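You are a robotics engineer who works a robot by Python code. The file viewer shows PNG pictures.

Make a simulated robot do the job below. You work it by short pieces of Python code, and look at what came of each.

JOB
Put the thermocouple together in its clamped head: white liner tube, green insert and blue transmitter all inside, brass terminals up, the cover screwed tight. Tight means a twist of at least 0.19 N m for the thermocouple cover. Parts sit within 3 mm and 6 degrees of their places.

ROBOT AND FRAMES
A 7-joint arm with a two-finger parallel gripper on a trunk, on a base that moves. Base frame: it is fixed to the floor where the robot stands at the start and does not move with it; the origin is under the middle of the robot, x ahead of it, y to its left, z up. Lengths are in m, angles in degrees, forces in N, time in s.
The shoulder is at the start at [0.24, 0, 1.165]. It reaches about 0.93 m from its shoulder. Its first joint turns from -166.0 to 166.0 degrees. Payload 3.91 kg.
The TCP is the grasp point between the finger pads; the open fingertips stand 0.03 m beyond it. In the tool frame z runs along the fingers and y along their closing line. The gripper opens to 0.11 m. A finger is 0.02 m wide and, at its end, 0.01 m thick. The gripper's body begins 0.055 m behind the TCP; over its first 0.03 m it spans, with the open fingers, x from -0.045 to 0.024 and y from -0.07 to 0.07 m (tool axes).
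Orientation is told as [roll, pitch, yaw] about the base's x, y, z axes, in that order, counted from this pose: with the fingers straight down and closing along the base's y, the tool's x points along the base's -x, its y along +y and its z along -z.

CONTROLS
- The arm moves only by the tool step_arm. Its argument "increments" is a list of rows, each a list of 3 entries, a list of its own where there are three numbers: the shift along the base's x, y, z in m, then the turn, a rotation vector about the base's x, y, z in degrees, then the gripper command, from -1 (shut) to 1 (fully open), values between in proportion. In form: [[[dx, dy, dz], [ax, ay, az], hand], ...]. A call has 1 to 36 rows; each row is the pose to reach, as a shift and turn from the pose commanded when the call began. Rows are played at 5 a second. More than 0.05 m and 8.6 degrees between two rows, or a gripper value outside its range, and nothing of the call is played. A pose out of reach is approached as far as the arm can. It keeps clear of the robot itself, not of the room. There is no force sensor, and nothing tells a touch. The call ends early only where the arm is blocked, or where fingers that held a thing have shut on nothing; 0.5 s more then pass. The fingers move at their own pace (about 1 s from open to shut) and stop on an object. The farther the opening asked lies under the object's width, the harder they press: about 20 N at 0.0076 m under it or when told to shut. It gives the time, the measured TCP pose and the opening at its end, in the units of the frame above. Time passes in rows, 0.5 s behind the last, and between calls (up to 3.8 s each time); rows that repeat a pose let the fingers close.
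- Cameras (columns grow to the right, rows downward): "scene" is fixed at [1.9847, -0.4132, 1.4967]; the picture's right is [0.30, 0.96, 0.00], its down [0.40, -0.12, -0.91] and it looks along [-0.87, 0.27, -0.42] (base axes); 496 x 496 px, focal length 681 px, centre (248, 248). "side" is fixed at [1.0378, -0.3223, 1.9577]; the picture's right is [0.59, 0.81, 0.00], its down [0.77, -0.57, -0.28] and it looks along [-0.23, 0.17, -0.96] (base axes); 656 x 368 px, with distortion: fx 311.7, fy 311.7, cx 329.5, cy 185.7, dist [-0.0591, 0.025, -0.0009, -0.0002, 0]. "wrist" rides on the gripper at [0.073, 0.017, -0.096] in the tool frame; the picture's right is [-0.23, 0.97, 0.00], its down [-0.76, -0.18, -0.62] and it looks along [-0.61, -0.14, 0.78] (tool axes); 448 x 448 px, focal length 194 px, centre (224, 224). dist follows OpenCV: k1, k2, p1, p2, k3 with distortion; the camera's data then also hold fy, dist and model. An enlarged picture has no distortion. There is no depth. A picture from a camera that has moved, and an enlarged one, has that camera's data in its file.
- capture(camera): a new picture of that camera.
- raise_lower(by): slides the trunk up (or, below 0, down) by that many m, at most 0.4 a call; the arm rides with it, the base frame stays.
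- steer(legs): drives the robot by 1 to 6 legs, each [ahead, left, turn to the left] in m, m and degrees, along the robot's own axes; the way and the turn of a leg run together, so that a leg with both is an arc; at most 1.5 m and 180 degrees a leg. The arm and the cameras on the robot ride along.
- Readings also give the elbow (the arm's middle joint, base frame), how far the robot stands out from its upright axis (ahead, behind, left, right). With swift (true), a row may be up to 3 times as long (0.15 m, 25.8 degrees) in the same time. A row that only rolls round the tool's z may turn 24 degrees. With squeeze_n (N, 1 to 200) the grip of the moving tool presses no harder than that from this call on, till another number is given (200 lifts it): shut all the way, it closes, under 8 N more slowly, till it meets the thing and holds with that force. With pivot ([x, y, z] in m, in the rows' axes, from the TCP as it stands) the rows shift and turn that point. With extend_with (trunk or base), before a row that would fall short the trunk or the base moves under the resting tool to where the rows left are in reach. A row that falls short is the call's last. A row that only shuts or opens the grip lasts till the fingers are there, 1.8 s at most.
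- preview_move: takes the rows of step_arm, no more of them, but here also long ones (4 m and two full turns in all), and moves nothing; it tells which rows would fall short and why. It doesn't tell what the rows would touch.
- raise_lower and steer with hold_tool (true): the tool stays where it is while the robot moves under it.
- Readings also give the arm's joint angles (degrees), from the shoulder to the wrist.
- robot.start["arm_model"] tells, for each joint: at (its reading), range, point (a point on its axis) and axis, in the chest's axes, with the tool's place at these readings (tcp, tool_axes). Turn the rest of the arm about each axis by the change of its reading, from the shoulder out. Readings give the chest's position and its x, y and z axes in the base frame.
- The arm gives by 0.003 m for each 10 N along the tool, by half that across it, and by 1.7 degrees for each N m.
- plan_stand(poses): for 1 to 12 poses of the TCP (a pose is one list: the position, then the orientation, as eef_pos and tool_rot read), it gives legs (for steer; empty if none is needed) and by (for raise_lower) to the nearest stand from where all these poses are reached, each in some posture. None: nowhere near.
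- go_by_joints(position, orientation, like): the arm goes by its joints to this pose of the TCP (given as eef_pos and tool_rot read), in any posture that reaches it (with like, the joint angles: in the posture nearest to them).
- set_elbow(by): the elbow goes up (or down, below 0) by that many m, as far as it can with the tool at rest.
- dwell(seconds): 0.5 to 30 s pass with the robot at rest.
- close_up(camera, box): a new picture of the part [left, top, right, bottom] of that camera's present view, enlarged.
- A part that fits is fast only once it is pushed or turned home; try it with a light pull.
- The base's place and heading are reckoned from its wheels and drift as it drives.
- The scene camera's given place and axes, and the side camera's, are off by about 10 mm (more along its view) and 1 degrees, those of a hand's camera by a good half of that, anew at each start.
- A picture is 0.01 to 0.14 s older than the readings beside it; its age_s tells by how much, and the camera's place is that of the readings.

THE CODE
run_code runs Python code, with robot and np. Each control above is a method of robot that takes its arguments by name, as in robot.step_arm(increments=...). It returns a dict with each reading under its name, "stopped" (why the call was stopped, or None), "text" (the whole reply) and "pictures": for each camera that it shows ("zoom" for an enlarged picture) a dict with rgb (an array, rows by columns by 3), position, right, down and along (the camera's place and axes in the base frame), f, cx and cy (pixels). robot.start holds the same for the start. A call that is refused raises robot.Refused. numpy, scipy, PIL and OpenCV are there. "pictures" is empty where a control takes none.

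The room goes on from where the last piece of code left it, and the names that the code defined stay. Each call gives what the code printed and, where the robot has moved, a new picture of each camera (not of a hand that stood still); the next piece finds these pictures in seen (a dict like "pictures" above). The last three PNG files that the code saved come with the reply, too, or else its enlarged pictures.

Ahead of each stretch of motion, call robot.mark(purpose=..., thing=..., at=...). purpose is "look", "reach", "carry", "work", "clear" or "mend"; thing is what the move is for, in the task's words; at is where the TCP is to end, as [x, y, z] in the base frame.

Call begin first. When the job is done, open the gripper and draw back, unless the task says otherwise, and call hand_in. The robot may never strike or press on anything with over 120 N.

Request:
begin()

```text
The code runs in /workdir/runs/start0.
clock: 0.0
eef_pos: [0.4444, -0.2272, 1.1981]
tool_rot: [0.0, -0.1, 0.0]
finger_gap: 0.1099
joint angles: [-24.0, 111.5, 57.3, 126.5, 52.8, 100.8, 67.6]
elbow: [0.5507, 0.108, 1.3159]
trunk travel left (down, up): [-0.68, 0.002]
robot x, y, heading: [-0.003, 0.0011, 0.1]
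stands out: [0.628, 0.34, 0.34, 0.34]
chest position: [0.1402, 0.0002, 1.1646]
chest axes: [[1.0, 0.0, 0.0], [0.0, 1.0, 0.0], [0.0, 0.0, 1.0]]
at 0 s; pictures: scene, wrist, side
```

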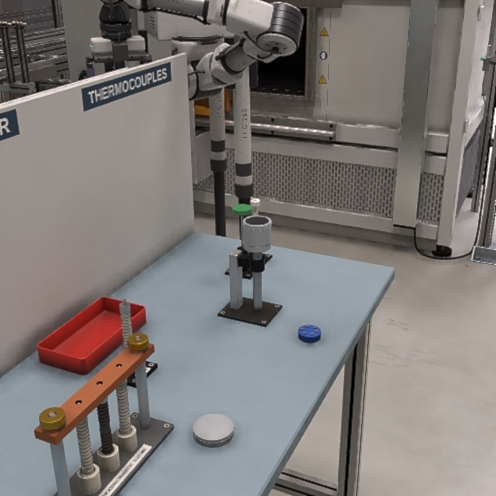

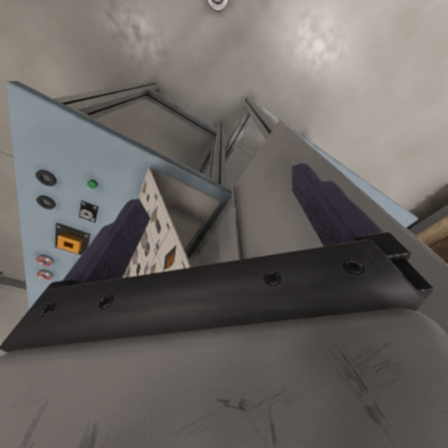

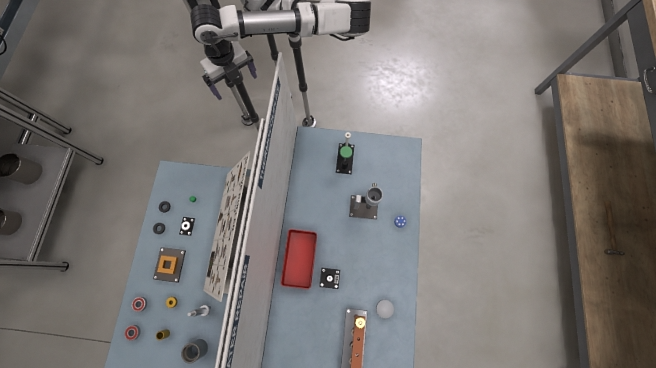

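```python
print(robot.start.keys())
for k,v in robot.start.items():
    if k not in('pictures',): print(k, v)
for c,p in robot.start['pictures'].items():
    print(c,{k:v for k,v in p.items() if k!='rgb'})
from PIL import Image
def save(p,name,s=1):
    im=Image.fromarray(np.asarray(p['rgb']).astype(np.uint8))
    if s!=1: im=im.resize((int(im.width*s),int(im.height*s)),Image.LANCZOS)
    im.save(name)
z1=robot.close_up(camera='scene',box=[200,180,340,350])['pictures']['zoom']
print(z1['rgb'].shape,{k:v for k,v in z1.items() if k!='rgb'})
z2=robot.close_up(camera='side',box=[310,115,430,235])['pictures']['zoom']
print(z2['rgb'].shape,{k:v for k,v in z2.items() if k!='rgb'})
save(z1,'a.png',2);save(z2,'b.png',2)
```

```text
dict_keys(['stopped', 'text', 'clock', 'eef_pos', 'tool_rot', 'finger_gap', 'joint angles', 'elbow', 'trunk travel left (down, up)', 'robot x, y, heading', 'stands out', 'chest position', 'chest axes', 'pictures', 'arm_model'])
stopped None
text clock: 0.0
eef_pos: [0.4444, -0.2272, 1.1981]
tool_rot: [0.0, -0.1, 0.0]
finger_gap: 0.1099
joint angles: [-24.0, 111.5, 57.3, 126.5, 52.8, 100.8, 67.6]
elbow: [0.5507, 0.108, 1.3159]
trunk travel left (down, up): [-0.68, 0.002]
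robot x, y, heading: [-0.003, 0.0011, 0.1]
stands out: [0.628, 0.34, 0.34, 0.34]
chest position: [0.1402, 0.0002, 1.1646]
chest axes: [[1.0, 0.0, 0.0], [0.0, 1.0, 0.0], [0.0, 0.0, 1.0]]
clock 0.0
eef_pos [0.4444, -0.2272, 1.1981]
tool_rot [0.0, -0.1, 0.0]
finger_gap 0.1099
joint angles [-24.0, 111.5, 57.3, 126.5, 52.8, 100.8, 67.6]
elbow [0.5507, 0.108, 1.3159]
trunk travel left (down, up) [-0.68, 0.002]
robot x, y, heading [-0.003, 0.0011, 0.1]
stands out [0.628, 0.34, 0.34, 0.34]
chest position [0.1402, 0.0002, 1.1646]
chest axes [[1.0, 0.0, 0.0], [0.0, 1.0, 0.0], [0.0, 0.0, 1.0]]
arm_model {'at': [-24.04, 111.52, 57.25, 126.46, 52.79, 100.76, 67.55], 'range': [[-164.0, 164.0], [-66.0, 124.0], [-147.0, 147.0], [2.0, 147.0], [-164.0, 164.0], [-115.0, 115.0], [-172.0, 172.0]], 'point': [[0.1, 0.0, 0.1], [0.1, 0.0, 0.0], [0.1918, 0.0409, 0.0396], [0.4116, 0.1065, 0.1498], [0.3958, -0.0052, 0.1923], [0.304, -0.2275, 0.238], [0.304, -0.2275, 0.168]], 'axis': [[0.0, 0.0, -1.0], [0.4073, -0.9133, 0.0], [0.8496, 0.3789, 0.3668], [0.5021, -0.3684, -0.7824], [-0.3751, -0.908, 0.1868], [0.9242, -0.3818, 0.0], [0.0, -0.0001, -1.0]], 'slides': [False, False, False, False, False, False, False], 'tcp': [0.304, -0.2275, 0.033], 'tool_axes': [[-1.0, 0.0, 0.0], [0.0, 1.0, -0.0001], [0.0, -0.0001, -1.0]]}
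scene {'position': array([ 1.9847, -0.4132,  1.4967]), 'right': array([0.2962, 0.9551, 0.    ]), 'down': array([ 0.4003, -0.1241, -0.9079]), 'along': array([-0.8672,  0.2689, -0.4191]), 'f': 681.4, 'cx': 248.0, 'cy': 248.0, 'age_s': 0.045}
wrist {'position': array([ 0.3708, -0.2112,  1.2959]), 'right': array([ 2.258e-01,  9.741e-01, -3.000e-04]), 'down': array([ 0.7612, -0.1762,  0.6241]), 'along': array([ 0.6079, -0.1411, -0.7814]), 'f': 194.4, 'cx': 224.0, 'cy': 224.0, 'age_s': 0.045}
side {'position': array([ 1.0378, -0.3223,  1.9577]), 'right': array([0.5903, 0.8072, 0.    ]), 'down': array([ 0.7739, -0.5659, -0.2844]), 'along': array([-0.2296,  0.1679, -0.9587]), 'f': 311.7, 'cx': 329.5, 'cy': 185.7, 'fy': 311.7, 'dist': array([-0.0591,  0.025 , -0.0009, -0.0002,  0.    ]), 'model': 'radial', 'age_s': 0.049}
(496, 496, 3) {'position': array([ 1.9847, -0.4132,  1.4967]), 'right': array([0.2962, 0.9551, 0.    ]), 'down': array([ 0.4003, -0.1241, -0.9079]), 'along': array([-0.8672,  0.2689, -0.4191]), 'f': 1988.0, 'cx': 183.8, 'cy': 198.4, 'age_s': 0.045}
(373, 656, 3) {'position': array([ 1.0378, -0.3223,  1.9577]), 'right': array([0.5903, 0.8072, 0.    ]), 'down': array([ 0.7739, -0.5659, -0.2844]), 'along': array([-0.2296,  0.1679, -0.9587]), 'f': 961.7, 'cx': 201.6, 'cy': 219.6, 'age_s': 0.049}
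at 0 s; pictures: a.png, b.png
```

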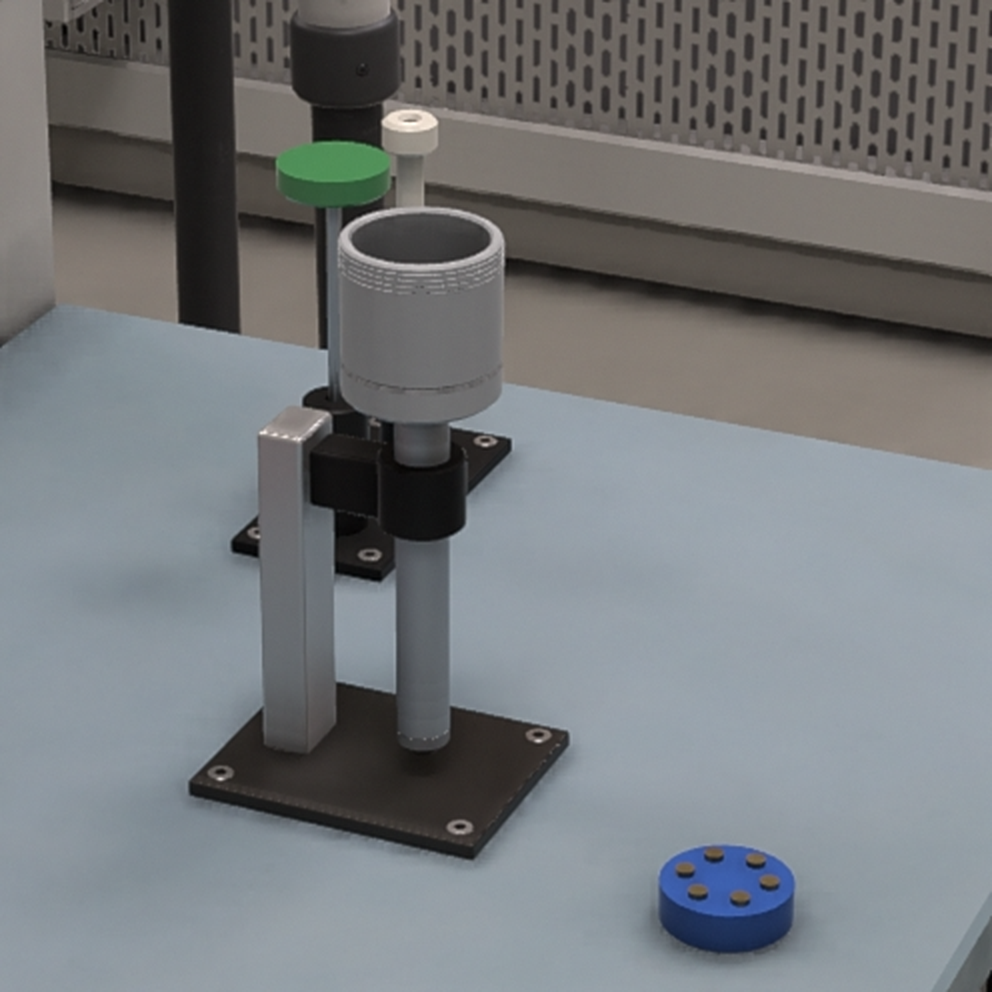

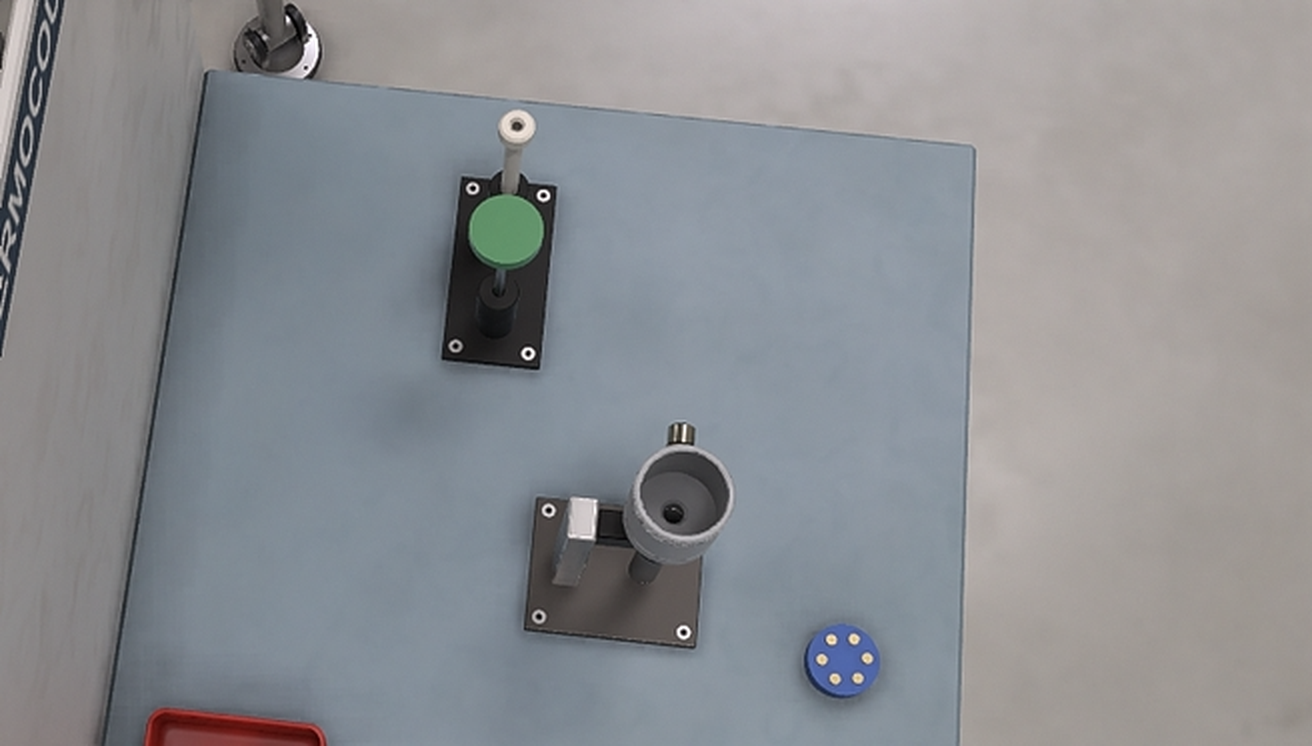

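```python
Z={}
def zoom(cam,box,name,s=2):
    z=robot.close_up(camera=cam,box=box)['pictures']['zoom']; Z[name]=z; save(z,name+'.png',s); 
    print(name,z['rgb'].shape,z['f'],z['cx'],z['cy'])
    return z
zoom('scene',[210,190,294,274],'s1')
zoom('side',[318,125,428,187],'d1')
zoom('scene',[172,388,256,472],'s2')
```

```text
s1 (496, 496, 3) 4023.4 224.4 342.5
d1 (373, 656, 3) 1846.0 67.9 363.3
s2 (496, 496, 3) 4023.4 448.8 -826.7
at 0 s; pictures: s1.png, d1.png, s2.png
```

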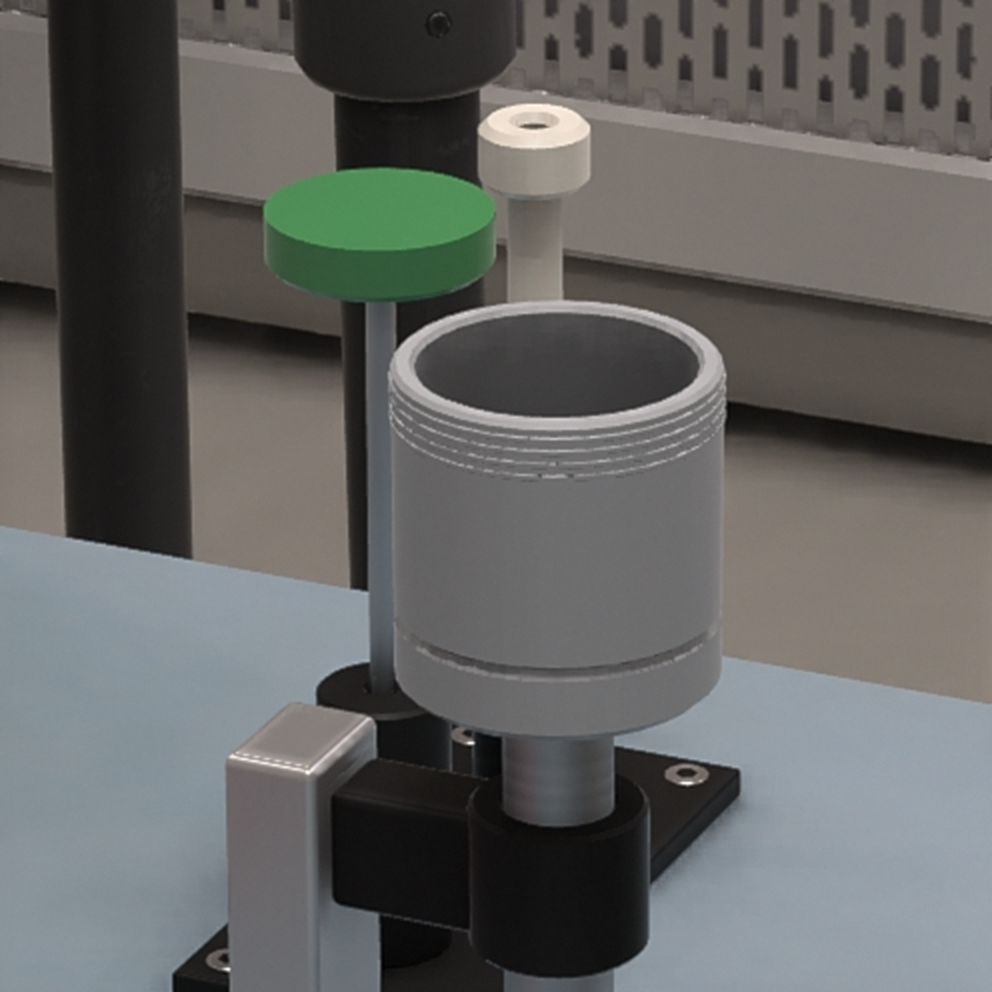

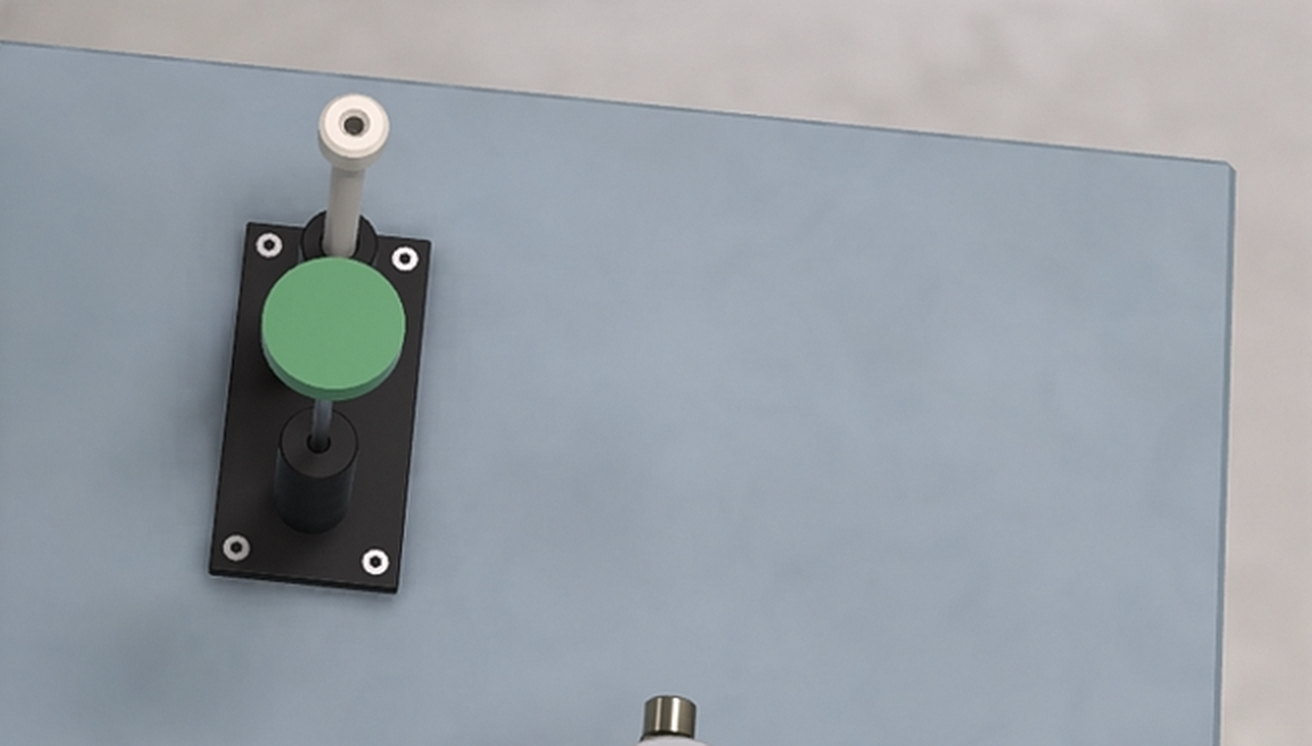

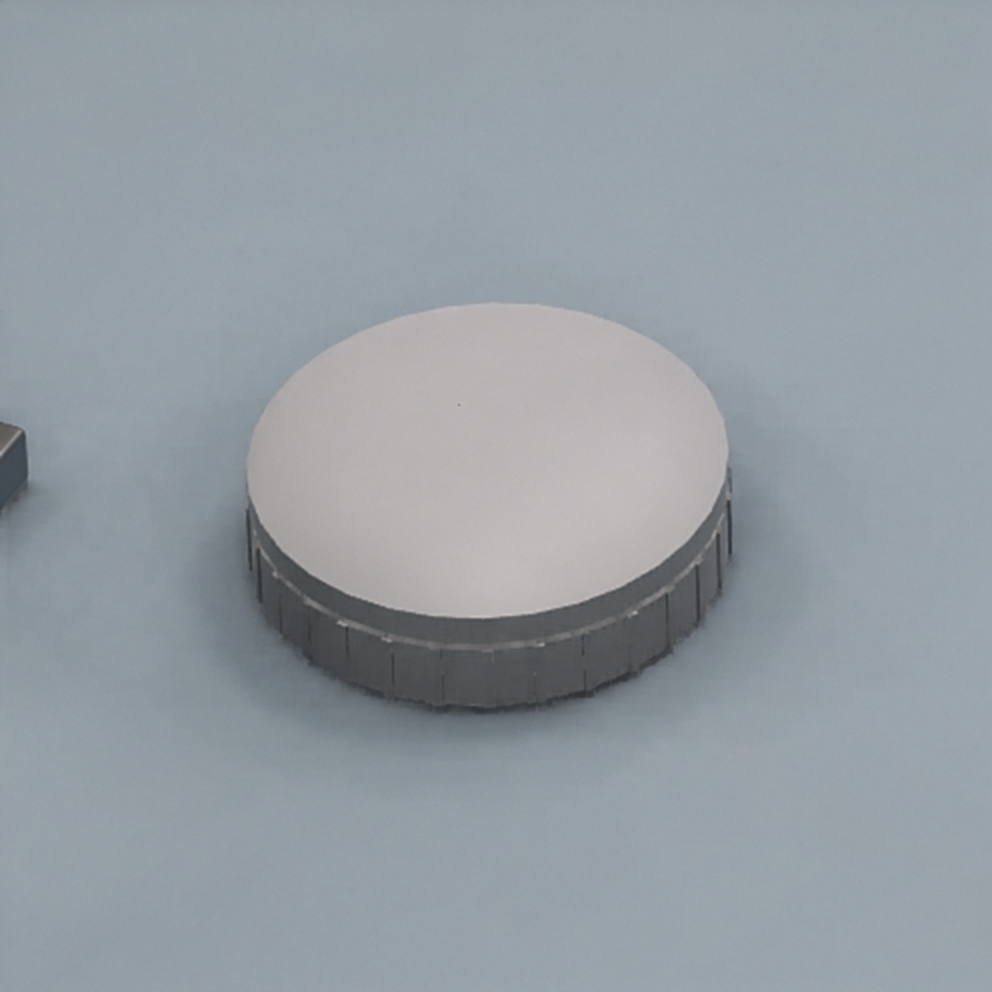

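```python
zoom('side',[325,175,435,237],'d2')
zoom('side',[320,270,430,332],'d3')
zoom('scene',[250,270,334,354],'s3')
```

```text
d2 (373, 656, 3) 1843.3 26.7 65.0
d3 (373, 656, 3) 1807.0 59.1 -491.1
s3 (496, 496, 3) 4023.4 -11.8 -129.9
at 0 s; pictures: d2.png, d3.png, s3.png
```

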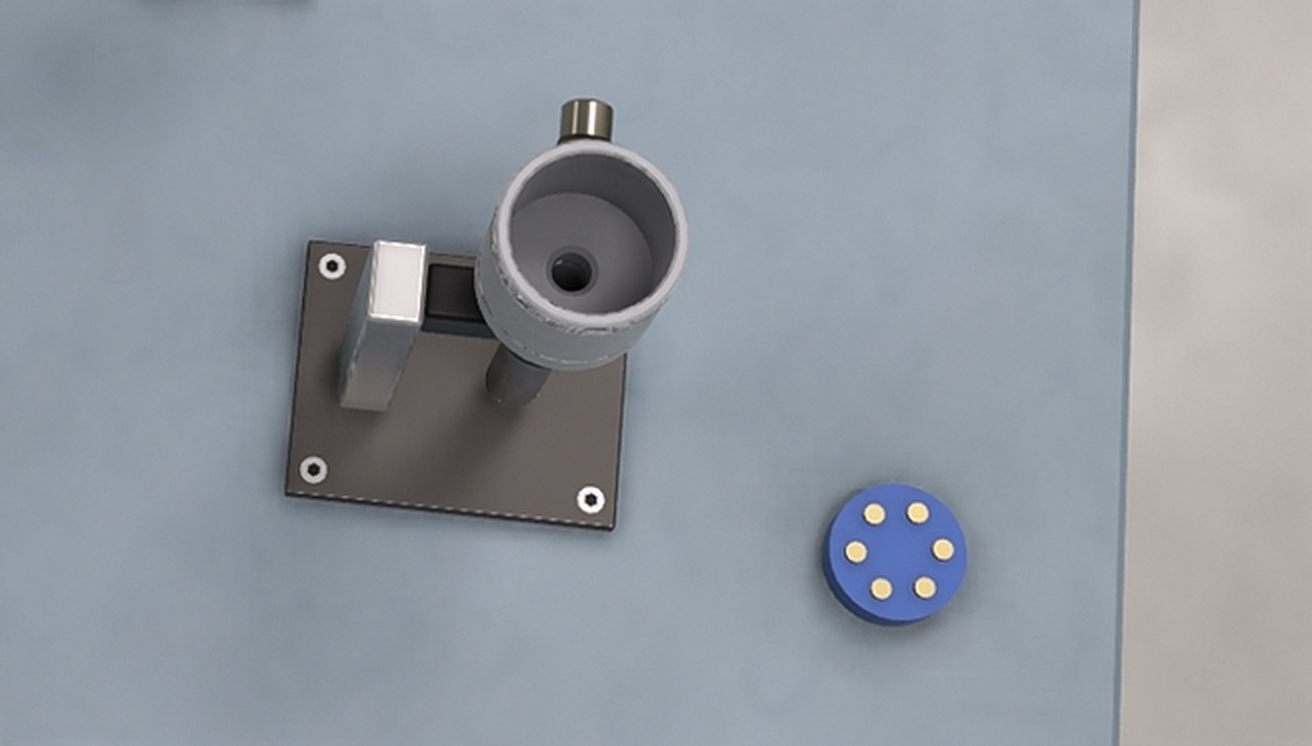

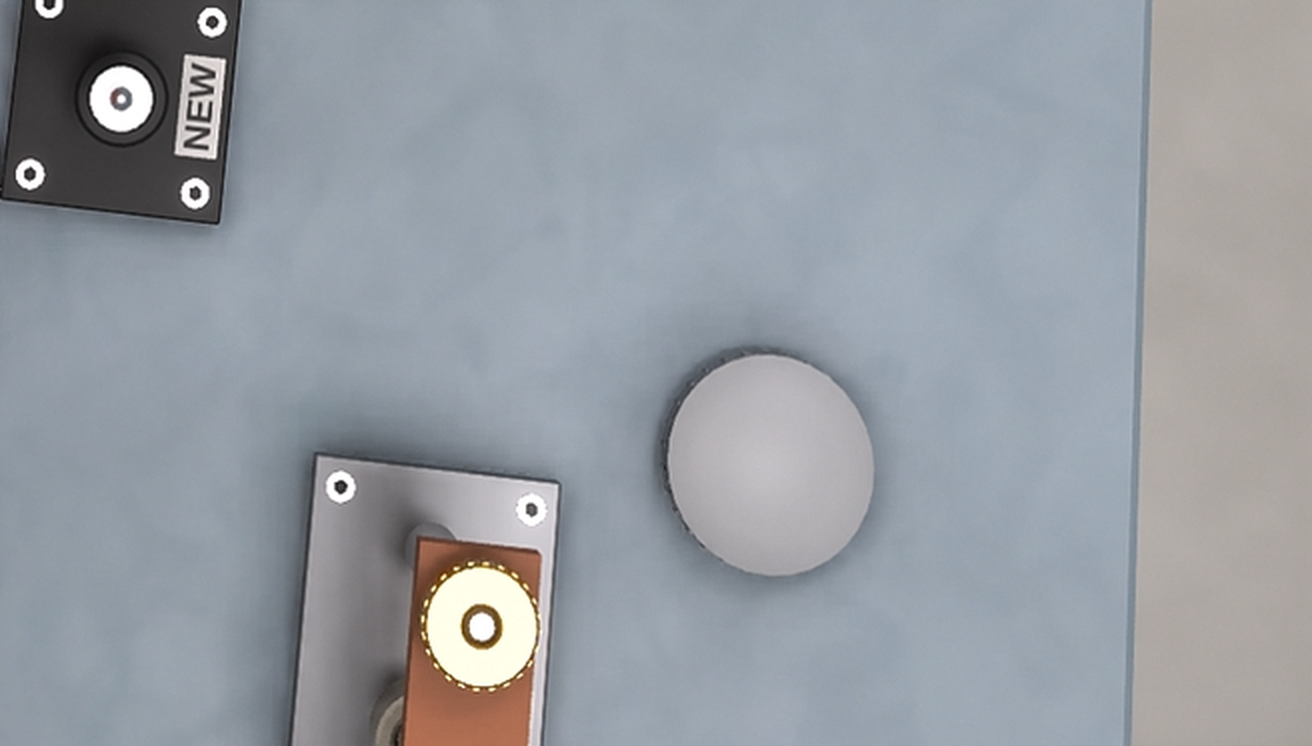

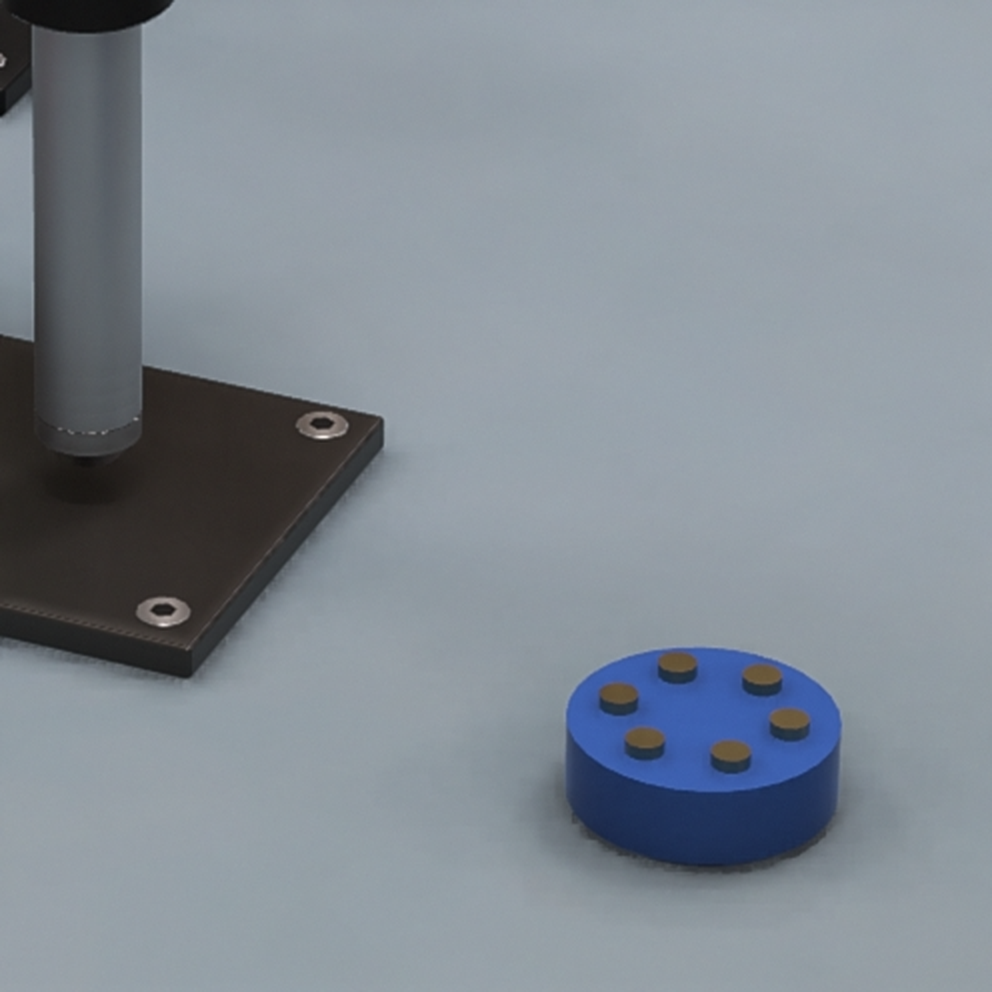

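```python
def ray(p,u,v,s=2):
    u=u/s;v=v/s
    d=p['along']+p['right']*(u-p['cx'])/p['f']+p['down']*(v-p['cy'])/p['f']
    return np.array(p['position'],float),d/np.linalg.norm(d)
def tri(*rays):
    A=np.zeros((3,3));b=np.zeros(3)
    for o,d in rays:
        M=np.eye(3)-np.outer(d,d);A+=M;b+=M@o
    x=np.linalg.solve(A,b)
    return x,[float(np.linalg.norm(np.cross(x-o,d))) for o,d in rays]
def onz(r,z):
    o,d=r;return o+d*(z-o[2])/d[2]
def proj(p,X,s=2):
    d=np.asarray(X)-p['position'];z=d@p['along']
    return np.stack([(d@p['right']/z*p['f']+p['cx'])*s,(d@p['down']/z*p['f']+p['cy'])*s],-1)
np.set_printoptions(precision=4,suppress=True)
Z['a']=z1;Z['b']=z2
obs={'liner':[('s1',535,122),('d1',354,123)],
'green':[('s1',380,208),('d1',333,323)],
'head':[('s1',557,360),('d2',594,231)],
'blue':[('s3',704,719),('d2',898,552)],
'cover':[('s2',488,460),('d3',771,465)],
'scrA':[('s3',163,610),('d2',591,499)],
'scrB':[('a',220,773),('d2',313,469)],
'rackA':[('s1',686,773),('d1',405,259)],
'rackB':[('a',370,554),('d1',375,562)],
'rackC':[('a',257,532),('d1',236,547)],
}
P={}
for k,o in obs.items():
    x,e=tri(*[ray(Z[n],u,v) for n,u,v in o]);P[k]=x;print(k,x,np.array(e))
def size(n,k,px): return px/2/Z[n]['f']*((P[k]-Z[n]['position'])@Z[n]['along'])
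print('liner cap',size('s1','liner',113),size('d1','liner',70),'tube',size('s1','liner',54),'hole',size('d1','liner',20),size('d1','liner',30))
print('green',size('s1','green',231),size('d1','green',143),'rod',size('s1','green',29))
print('head',size('s1','head',337),size('d2','head',191),'in',size('s1','head',283),size('d2','head',165),'hole',size('d2','head',38),size('d2','head',52))
print('blue',size('s3','blue',275),size('d2','blue',139))
print('cover',size('s2','cover',482),size('d3','cover',206))
sc=robot.start['pictures']['scene']
print('table corners', tri(ray(sc,395,267,1),ray(Z['d1'],1233,165)), tri(ray(Z['a'],55,305),ray(Z['b'],207,72)))
```

```text
liner [0.6942 0.0051 0.9826] [0.0019 0.0019]
green [ 0.7424 -0.0389  0.989 ] [0.0015 0.0015]
head [ 0.9212 -0.065   1.0344] [0.0014 0.0014]
blue [ 1.0313 -0.0033  0.8591] [0.0003 0.0003]
cover [ 1.2297 -0.2319  0.8579] [0.0011 0.0011]
scrA [ 0.9636 -0.0658  0.8504] [0.0004 0.0004]
scrB [ 0.9061 -0.1282  0.8485] [0.0004 0.0004]
rackA [0.6958 0.0346 0.8495] [0.0015 0.0015]
rackB [ 0.773  -0.0356  0.8491] [0.0009 0.0009]
rackC [ 0.7426 -0.0686  0.8483] [0.0014 0.0014]
liner cap 0.020321157102756886 0.020262487728762938 tube 0.009710995429636033 hole 0.0057892822082179825 0.008683923312326973
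green 0.039923619784425664 0.04043949048264195 rod 0.005012056163412746
head 0.05066114212969242 0.0494857111965199 in 0.04254333300505328 0.042749436373956985 hole 0.009845324740668881 0.013472549645125837
blue 0.04115333169536622 0.0417865873731465
cover 0.05817756348470179 0.05845581454411843
table corners (array([0.8294, 0.2752, 0.8487]), [0.0007262841721365325, 0.0007262841721364929]) (array([ 0.4959, -0.0852,  0.8381]), [0.002538050996303132, 0.0025380509963032396])
at 0 s; pictures: none, as the robot has not moved
```

```python
zoom('side',[170,0,400,130],'d4')
zoom('scene',[60,0,310,250],'s4')
zoom('side',[300,0,656,368],'d5')
poses=[[0.694,0.005,1.0,0,0,-94],[0.694,0.005,1.2,0,0,-94],[0.921,-0.065,1.22,0,0,-94],[0.921,-0.065,1.05,0,0,-94],[1.031,-0.003,0.88,0,0,-94],[1.23,-0.232,0.875,0,0,-94]]
print(robot.plan_stand(poses=poses)['text'])
```

```text
d4 (373, 656, 3) 863.0 455.2 527.4
s4 (496, 496, 3) 1351.8 373.0 492.0
d5 (373, 656, 3) 305.8 320.5 187.5
legs: [[1.05, 0.525, 0.0], [0.0, 0.0, -60.0]]
by: 0.0
at 0 s; pictures: scene, wrist, side, d4.png, s4.png, d5.png
```

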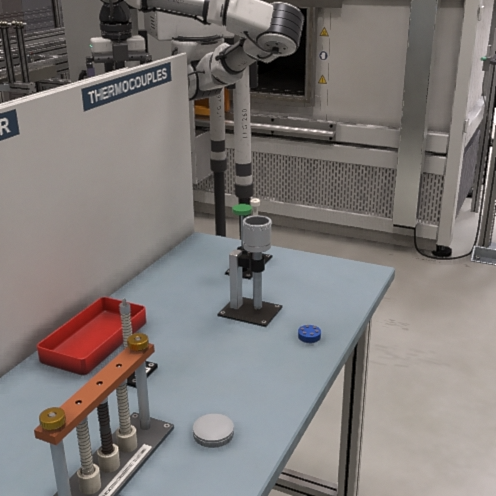

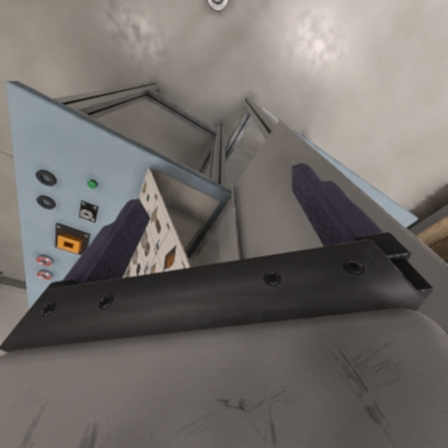

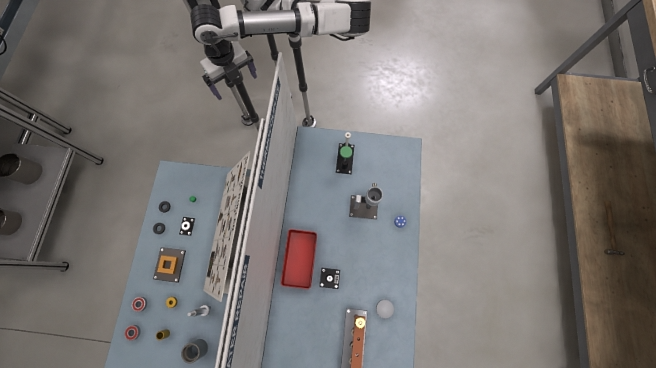

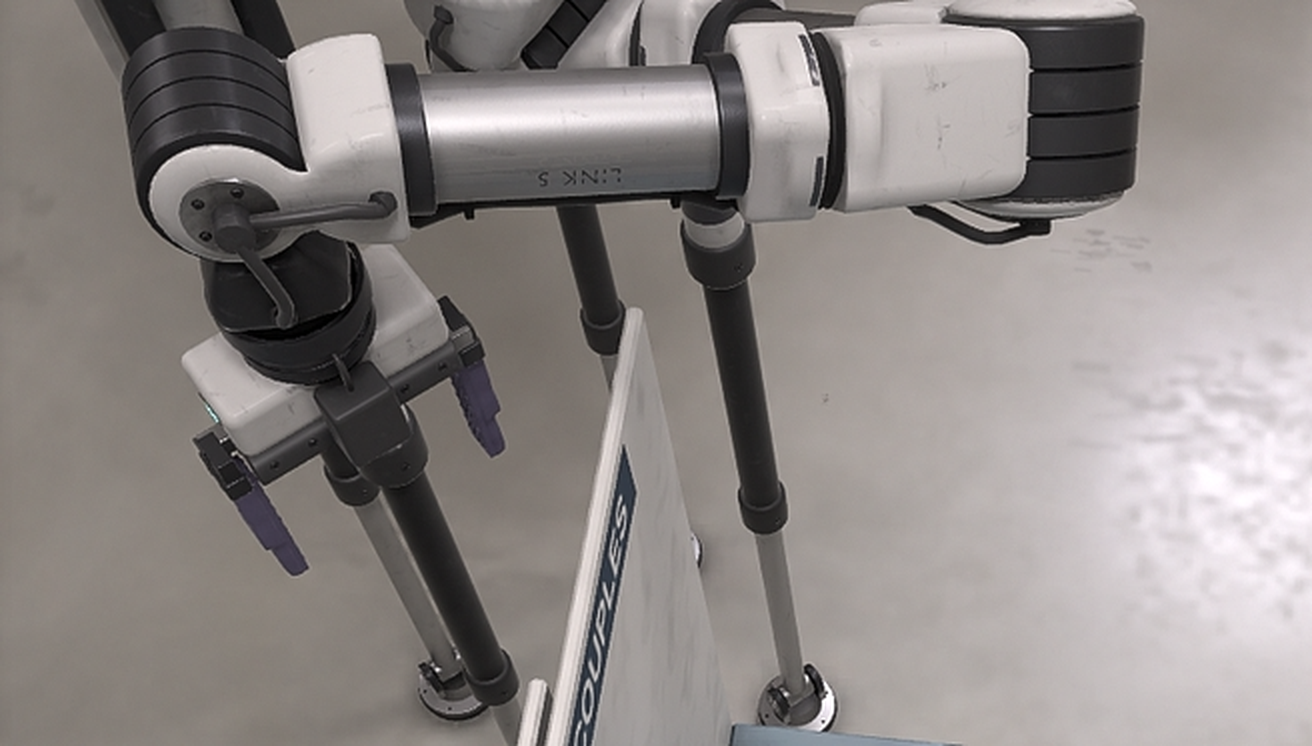

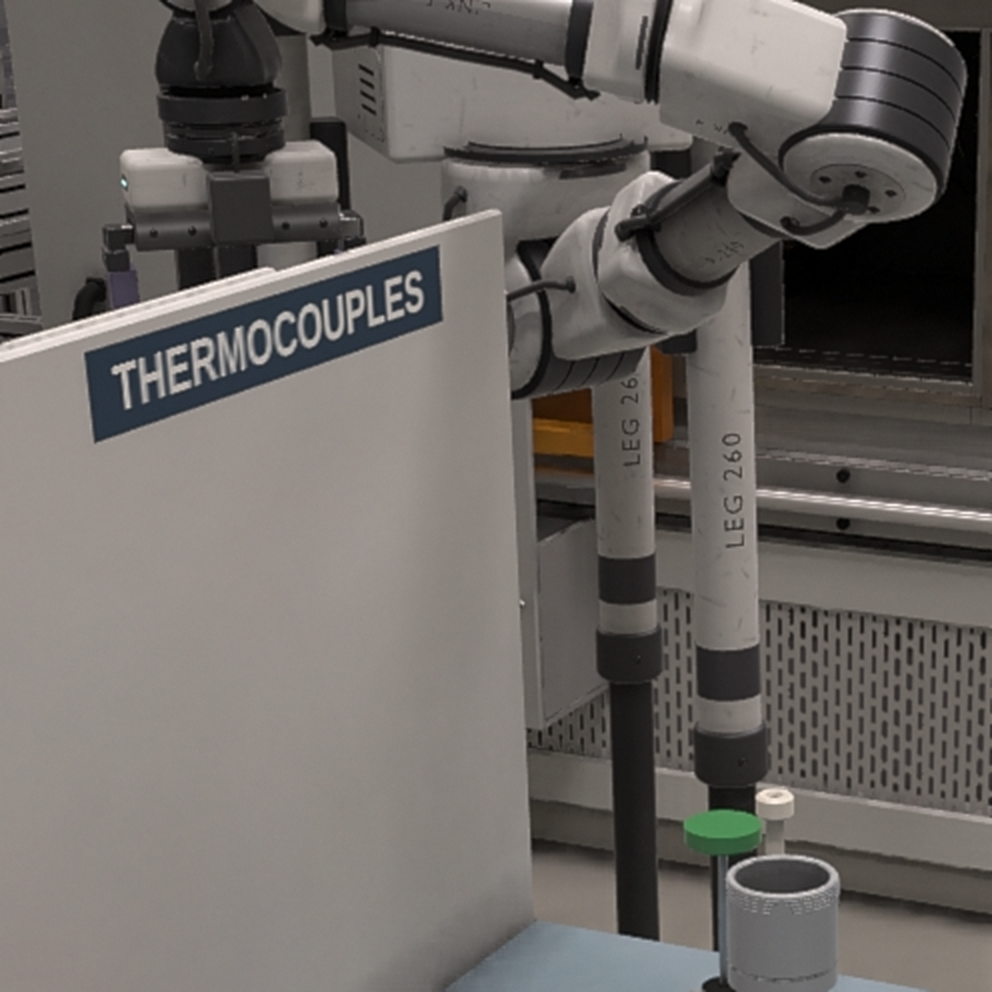

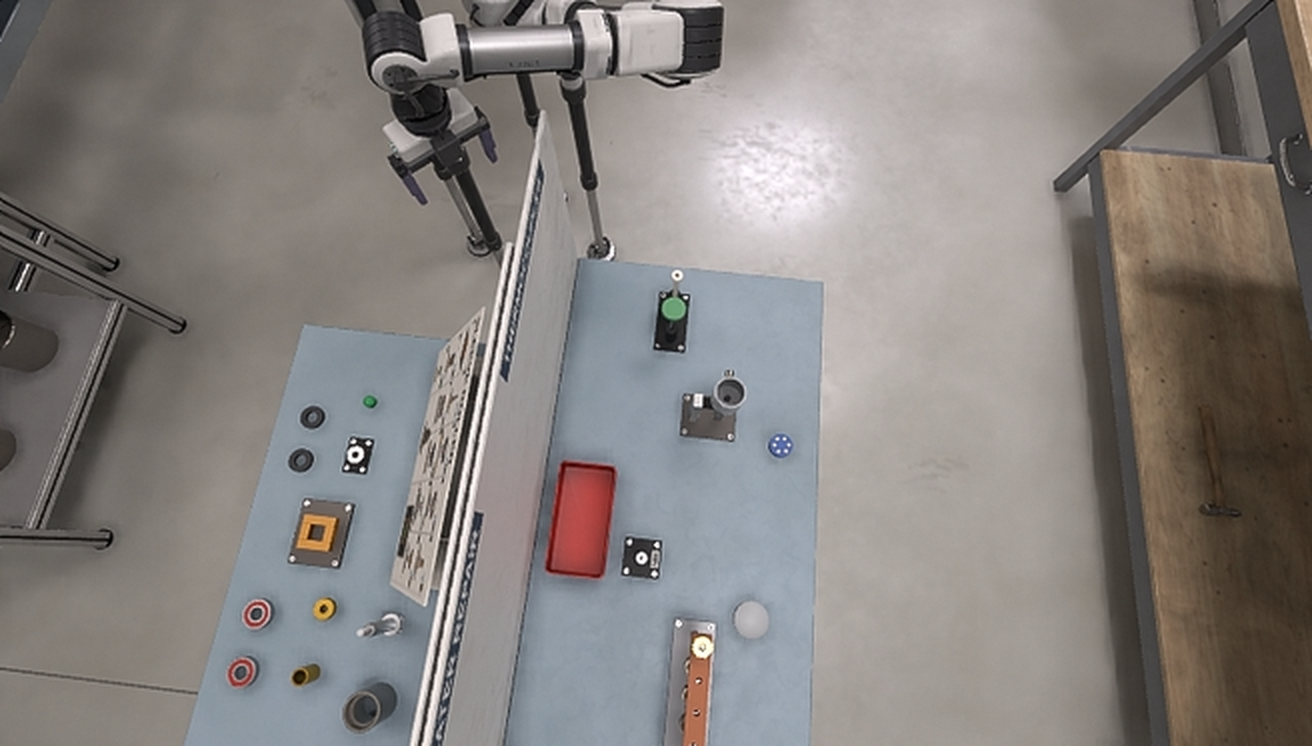

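```python
print('partition top',tri(ray(Z['s4'],497,211),ray(Z['d4'],635,310)))
print('bench leg',onz(ray(Z['d5'],1060,188),0))
O=np.array([0.496,-0.085]);U=np.array([0.737,-0.676]);N=np.array([0.676,0.737])
def un(p): return np.array([(np.asarray(p)[:2]-O)@U,(np.asarray(p)[:2]-O)@N])
print(un(onz(ray(Z['d5'],1060,188),0)),un(tri(ray(Z['s4'],497,211),ray(Z['d4'],635,310))[0]),un([1.05,.525]))
for k in P: print(k,un(P[k]))
from scipy.spatial.transform import Rotation as Rot
from scipy.optimize import least_squares
am=robot.start['arm_model'];q0=np.array(am['at']);QR=np.array(am['range'])
def fk(q):
    R=np.eye(3);t=np.zeros(3);pts=[]
    for i in range(7):
        a=np.array(am['axis'][i]);a/=np.linalg.norm(a);p=np.array(am['point'][i])
        pts.append(R@p+t)
        Ri=Rot.from_rotvec(a*np.radians(q[i]-q0[i])).as_matrix()
        t=R@(p-Ri@p)+t;R=R@Ri
    return R@np.array(am['tcp'])+t,R@np.array(am['tool_axes']).T,pts
R0=np.diag([-1.,1,-1])
def Rtool(rpy): return Rot.from_euler('xyz',rpy,degrees=True).as_matrix()@R0
def ik(p,yaw,stand,qs):
    Rb=Rot.from_euler('z',stand[2],degrees=True).as_matrix()
    c=np.array([stand[0],stand[1],1.1646])+Rb@np.array([0.14,0,0])
    pl=Rb.T@(np.array(p)-c);Rl=Rb.T@Rtool([0,0,yaw])
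    def f(q):
        x,R,_=fk(q);return np.r_[(x-pl)*100,Rot.from_matrix(R@Rl.T).as_rotvec()*30,(q-qs)*0.001]
    r=least_squares(f,np.clip(qs,QR[:,0]+.1,QR[:,1]-.1),bounds=(QR[:,0],QR[:,1]))
    return r.x,np.linalg.norm(r.fun[:6]),c+Rb@fk(r.x)[2][3]
for (u,n,h) in [(0.3,0.98,-125),(0.2,0.98,-115),(0.15,0.95,-100)]:
    s=np.r_[O+u*U+n*N,h];print('stand',s)
    q=q0.copy()
    for p in [poses[1],poses[0],poses[2],poses[3],poses[4],poses[5]]:
        q,e,el=ik(p[:3],p[5],s,q);print(p[:3],q.round(0),round(e,3),el)
```

```text
partition top (array([ 0.4894, -0.0893,  1.2608]), [0.0031103580067452664, 0.0031103580067453865])
bench leg [0.899  1.6852 0.    ]
[-0.8997  1.5771] [-0.002  -0.0077] [-0.0041  0.8241]
liner [0.0851 0.2004]
green [0.1504 0.2006]
head [0.2998 0.3021]
blue [0.3393 0.4221]
cover [0.64   0.3877]
scrA [0.3317 0.3302]
scrB [0.3315 0.2454]
rackA [0.0664 0.2232]
rackB [0.1708 0.2236]
rackC [0.1707 0.1788]
stand [   1.3796    0.4345 -125.    ]
[0.694, 0.005, 1.2] [ -4. 111.  81.  66.  74. 106.  83.] 0.0 [ 1.0376 -0.0297  1.2971]
[0.694, 0.005, 1.0] [-8. 96. 91. 80. 84. 90. 77.] 0.0 [ 1.0488 -0.0658  1.2012]
[0.921, -0.065, 1.22] [-42. 107.  64. 101.  67. 111.  82.] 0.0 [ 1.2512 -0.104   1.2825]
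[0.921, -0.065, 1.05] [-45.  94.  79. 114.  82.  99.  79.] 0.0 [ 1.2732 -0.1213  1.1946]
[1.031, -0.003, 0.88] [-63.  83. 102. 137. 104.  86.  74.] 0.0 [ 1.3801 -0.0929  1.1156]
[1.23, -0.232, 0.875] [-88.  86. 100. 109.  97.  82. 128.] 0.0 [ 1.5073 -0.0063  1.1355]
stand [   1.3059    0.5021 -115.    ]
[0.694, 0.005, 1.2] [ -2. 111.  80.  70.  73. 106.  86.] 0.0 [ 1.0393 -0.0084  1.2979]
[0.694, 0.005, 1.0] [-6. 96. 91. 84. 84. 90. 81.] 0.0 [ 1.0528 -0.0418  1.2018]
[0.921, -0.065, 1.22] [-38. 106.  64.  99.  68. 111.  90.] 0.0 [ 1.2529 -0.0544  1.2813]
[0.921, -0.065, 1.05] [-42.  93.  79. 112.  82.  99.  88.] 0.0 [ 1.2775 -0.0686  1.1932]
[1.031, -0.003, 0.88] [-62.  83. 102. 134. 103.  86.  86.] 0.0 [ 1.391  -0.0216  1.1161]
[1.23, -0.232, 0.875] [-77.  85.  98.  98.  96.  83. 137.] 0.0 [1.4664 0.0376 1.1286]
stand [   1.2488    0.5137 -100.    ]
[0.694, 0.005, 1.2] [ 14. 111.  81.  71.  72. 105.  85.] 0.0 [ 1.0398 -0.0133  1.3002]
[0.694, 0.005, 1.0] [10. 97. 91. 84. 83. 89. 80.] 0.0 [ 1.052  -0.047   1.2048]
[0.921, -0.065, 1.22] [-23. 107.  64. 100.  67. 111.  89.] 0.0 [ 1.254  -0.061   1.2837]
[0.921, -0.065, 1.05] [-27.  94.  79. 113.  82.  99.  87.] 0.0 [ 1.2778 -0.076   1.1961]
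[1.031, -0.003, 0.88] [-46.  84. 102. 135. 103.  86.  84.] 0.0 [ 1.3901 -0.0314  1.1192]
[1.23, -0.232, 0.875] [-63.  86.  99. 100.  96.  82. 136.] 0.0 [1.4714 0.0326 1.1315]
at 0 s; pictures: none, as the robot has not moved
```

```python
print('machine foot',onz(ray(sc,440,255,1),0),onz(ray(sc,205,218,1),0))
def R2(a):
    a=np.radians(a);return np.array([[np.cos(a),-np.sin(a)],[np.sin(a),np.cos(a)]])
def arc_leg(s,g):
    th=g[2]-s[2];d=R2(-s[2])@(np.array(g[:2])-s[:2])
    if abs(th)<1e-6: return [d[0],d[1],0]
    t=np.radians(th);v=R2(-th/2)@d*(t/2)/np.sin(t/2);return [float(v[0]),float(v[1]),float(th)]
def sim(s,legs):
    s=np.array(s,float);out=[s.copy()]
    for l in legs:
        for i in range(50):
            s[:2]+=R2(s[2]+l[2]/100)@np.array(l[:2])/50;s[2]+=l[2]/50;out.append(s.copy())
    return np.array(out)
for first in ([-0.15,0.04,0],[-0.17,0.08,0],[-0.16,0.12,0]):
    L=arc_leg(np.array(first,float),[1.28,0.53,-112])
    path=sim([0,0,0],[first,L])
    dm=9;hm=9
    for s in path:
        u,n=un(s);dm=min(dm,np.hypot(min(u,0),max(n-0.49,0)))
        for c in [(0.03,0.085),(0.075,0.025),(0.075,-0.025),(0.03,-0.085),(-0.1,0.05)]:
            u,n=un(s[:2]+R2(s[2])@(np.array([0.4444,-0.2272])+c));hm=min(hm,np.hypot(min(u+0.005,0),max(abs(n+0.01)-0.01,0)))
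    print(first,L,path[-1],dm,hm)
```

```text
machine foot [-0.7389  1.4619  0.    ] [-1.5821  0.432   0.    ]
[-0.15, 0.04, 0] [0.463815000940405, 1.7206941687501696, -112.0] [   1.2801    0.53   -112.    ] 0.423012 0.03675799999999996
[-0.17, 0.08, 0] [0.5160954579709193, 1.7138716928008235, -112.0] [   1.2801    0.53   -112.    ] 0.423012 0.03675799999999996
[-0.16, 0.12, 0] [0.5485982923226717, 1.677727685417973, -112.0] [   1.2801    0.53   -112.    ] 0.423012 0.03675799999999996
at 0 s; pictures: none, as the robot has not moved
```

```python
first=[-0.17,0.08,0];L=arc_leg(np.array(first,float),[1.28,0.53,-112]);H=[x/2 for x in L]
path=sim([0,0,0],[first,L]);hm=9;dm=9
for s in path[50:]:
    u,n=un(s);dm=min(dm,np.hypot(min(u,0),max(n-0.49,0)))
    for c in [(0.03,0.085),(0.075,0.025),(0.075,-0.025),(0.03,-0.085),(-0.1,0.05)]:
        u,n=un(s[:2]+R2(s[2])@(np.array([0.4444,-0.2272])+c));hm=min(hm,np.hypot(min(u+0.005,0),max(abs(n+0.01)-0.01,0)))
print(dm,hm)
assert hm>0.07
robot.mark(purpose='reach',thing='white liner tube',at=[0.694,0.005,1.0])
r=robot.steer(legs=[first,H]);print(r['text'])
print(sim([0,0,0],[first,H])[-1])
```

```text
0.4401902491842489 0.11344921649479897
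clock: 8.2
eef_pos: [0.4939, 0.1695, 1.198]
tool_rot: [-0.1, 0.0, -57.1]
finger_gap: 0.1099
joint angles: [-24.0, 111.5, 57.3, 126.5, 52.8, 100.8, 67.6]
elbow: [0.8322, 0.2622, 1.3151]
trunk travel left (down, up): [-0.68, 0.002]
robot x, y, heading: [0.4443, 0.6639, -57.2]
stands out: [0.628, 0.34, 0.34, 0.34]
chest position: [0.519, 0.5467, 1.1652]
chest axes: [[0.5425, -0.84, -0.0001], [0.84, 0.5425, 0.0003], [-0.0002, -0.0002, 1.0]]
cut short: leg 2
[  0.4354   0.6905 -56.    ]
at 8 s; pictures: scene, wrist, side
```

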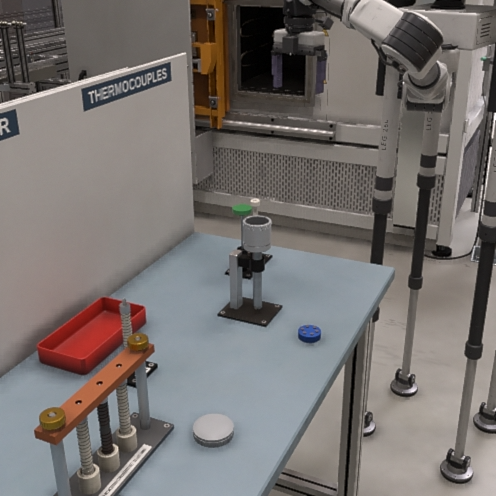

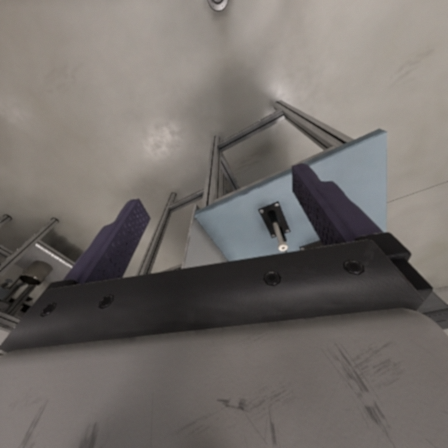

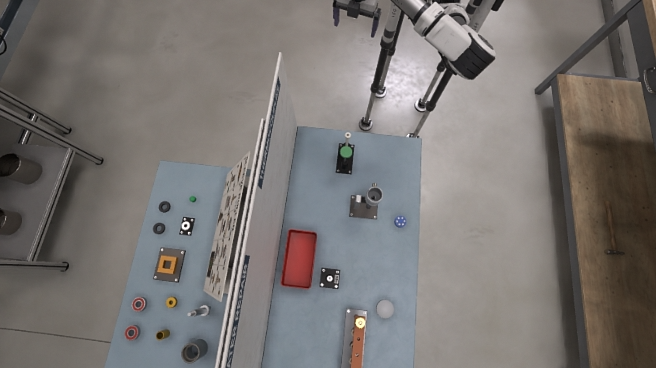

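```python
print({k:v for k,v in r.items() if k not in('pictures','text')})
zoom('side',[320,0,560,150],'d6')
zoom('scene',[330,330,496,496],'s6')
zoom('scene',[260,0,350,90],'s7')
print(un(r['robot x, y, heading']))
```

```text
{'stopped': None, 'clock': 8.2, 'eef_pos': [0.4939, 0.1695, 1.198], 'tool_rot': [-0.1, 0.0, -57.1], 'finger_gap': 0.1099, 'joint angles': [-24.0, 111.5, 57.3, 126.5, 52.8, 100.8, 67.6], 'elbow': [0.8322, 0.2622, 1.3151], 'trunk travel left (down, up)': [-0.68, 0.002], 'robot x, y, heading': [0.4443, 0.6639, -57.2], 'stands out': [0.628, 0.34, 0.34, 0.34], 'chest position': [0.519, 0.5467, 1.1652], 'chest axes': [[0.5425, -0.84, -0.0001], [0.84, 0.5425, 0.0003], [-0.0002, -0.0002, 1.0]], 'cut short': 'leg 2'}
d6 (373, 656, 3) 745.3 54.4 458.3
s6 (496, 496, 3) 2035.9 -245.0 -245.0
s7 (496, 496, 3) 3755.1 -66.1 1366.8
[-0.5444  0.517 ]
at 8 s; pictures: d6.png, s6.png, s7.png
```

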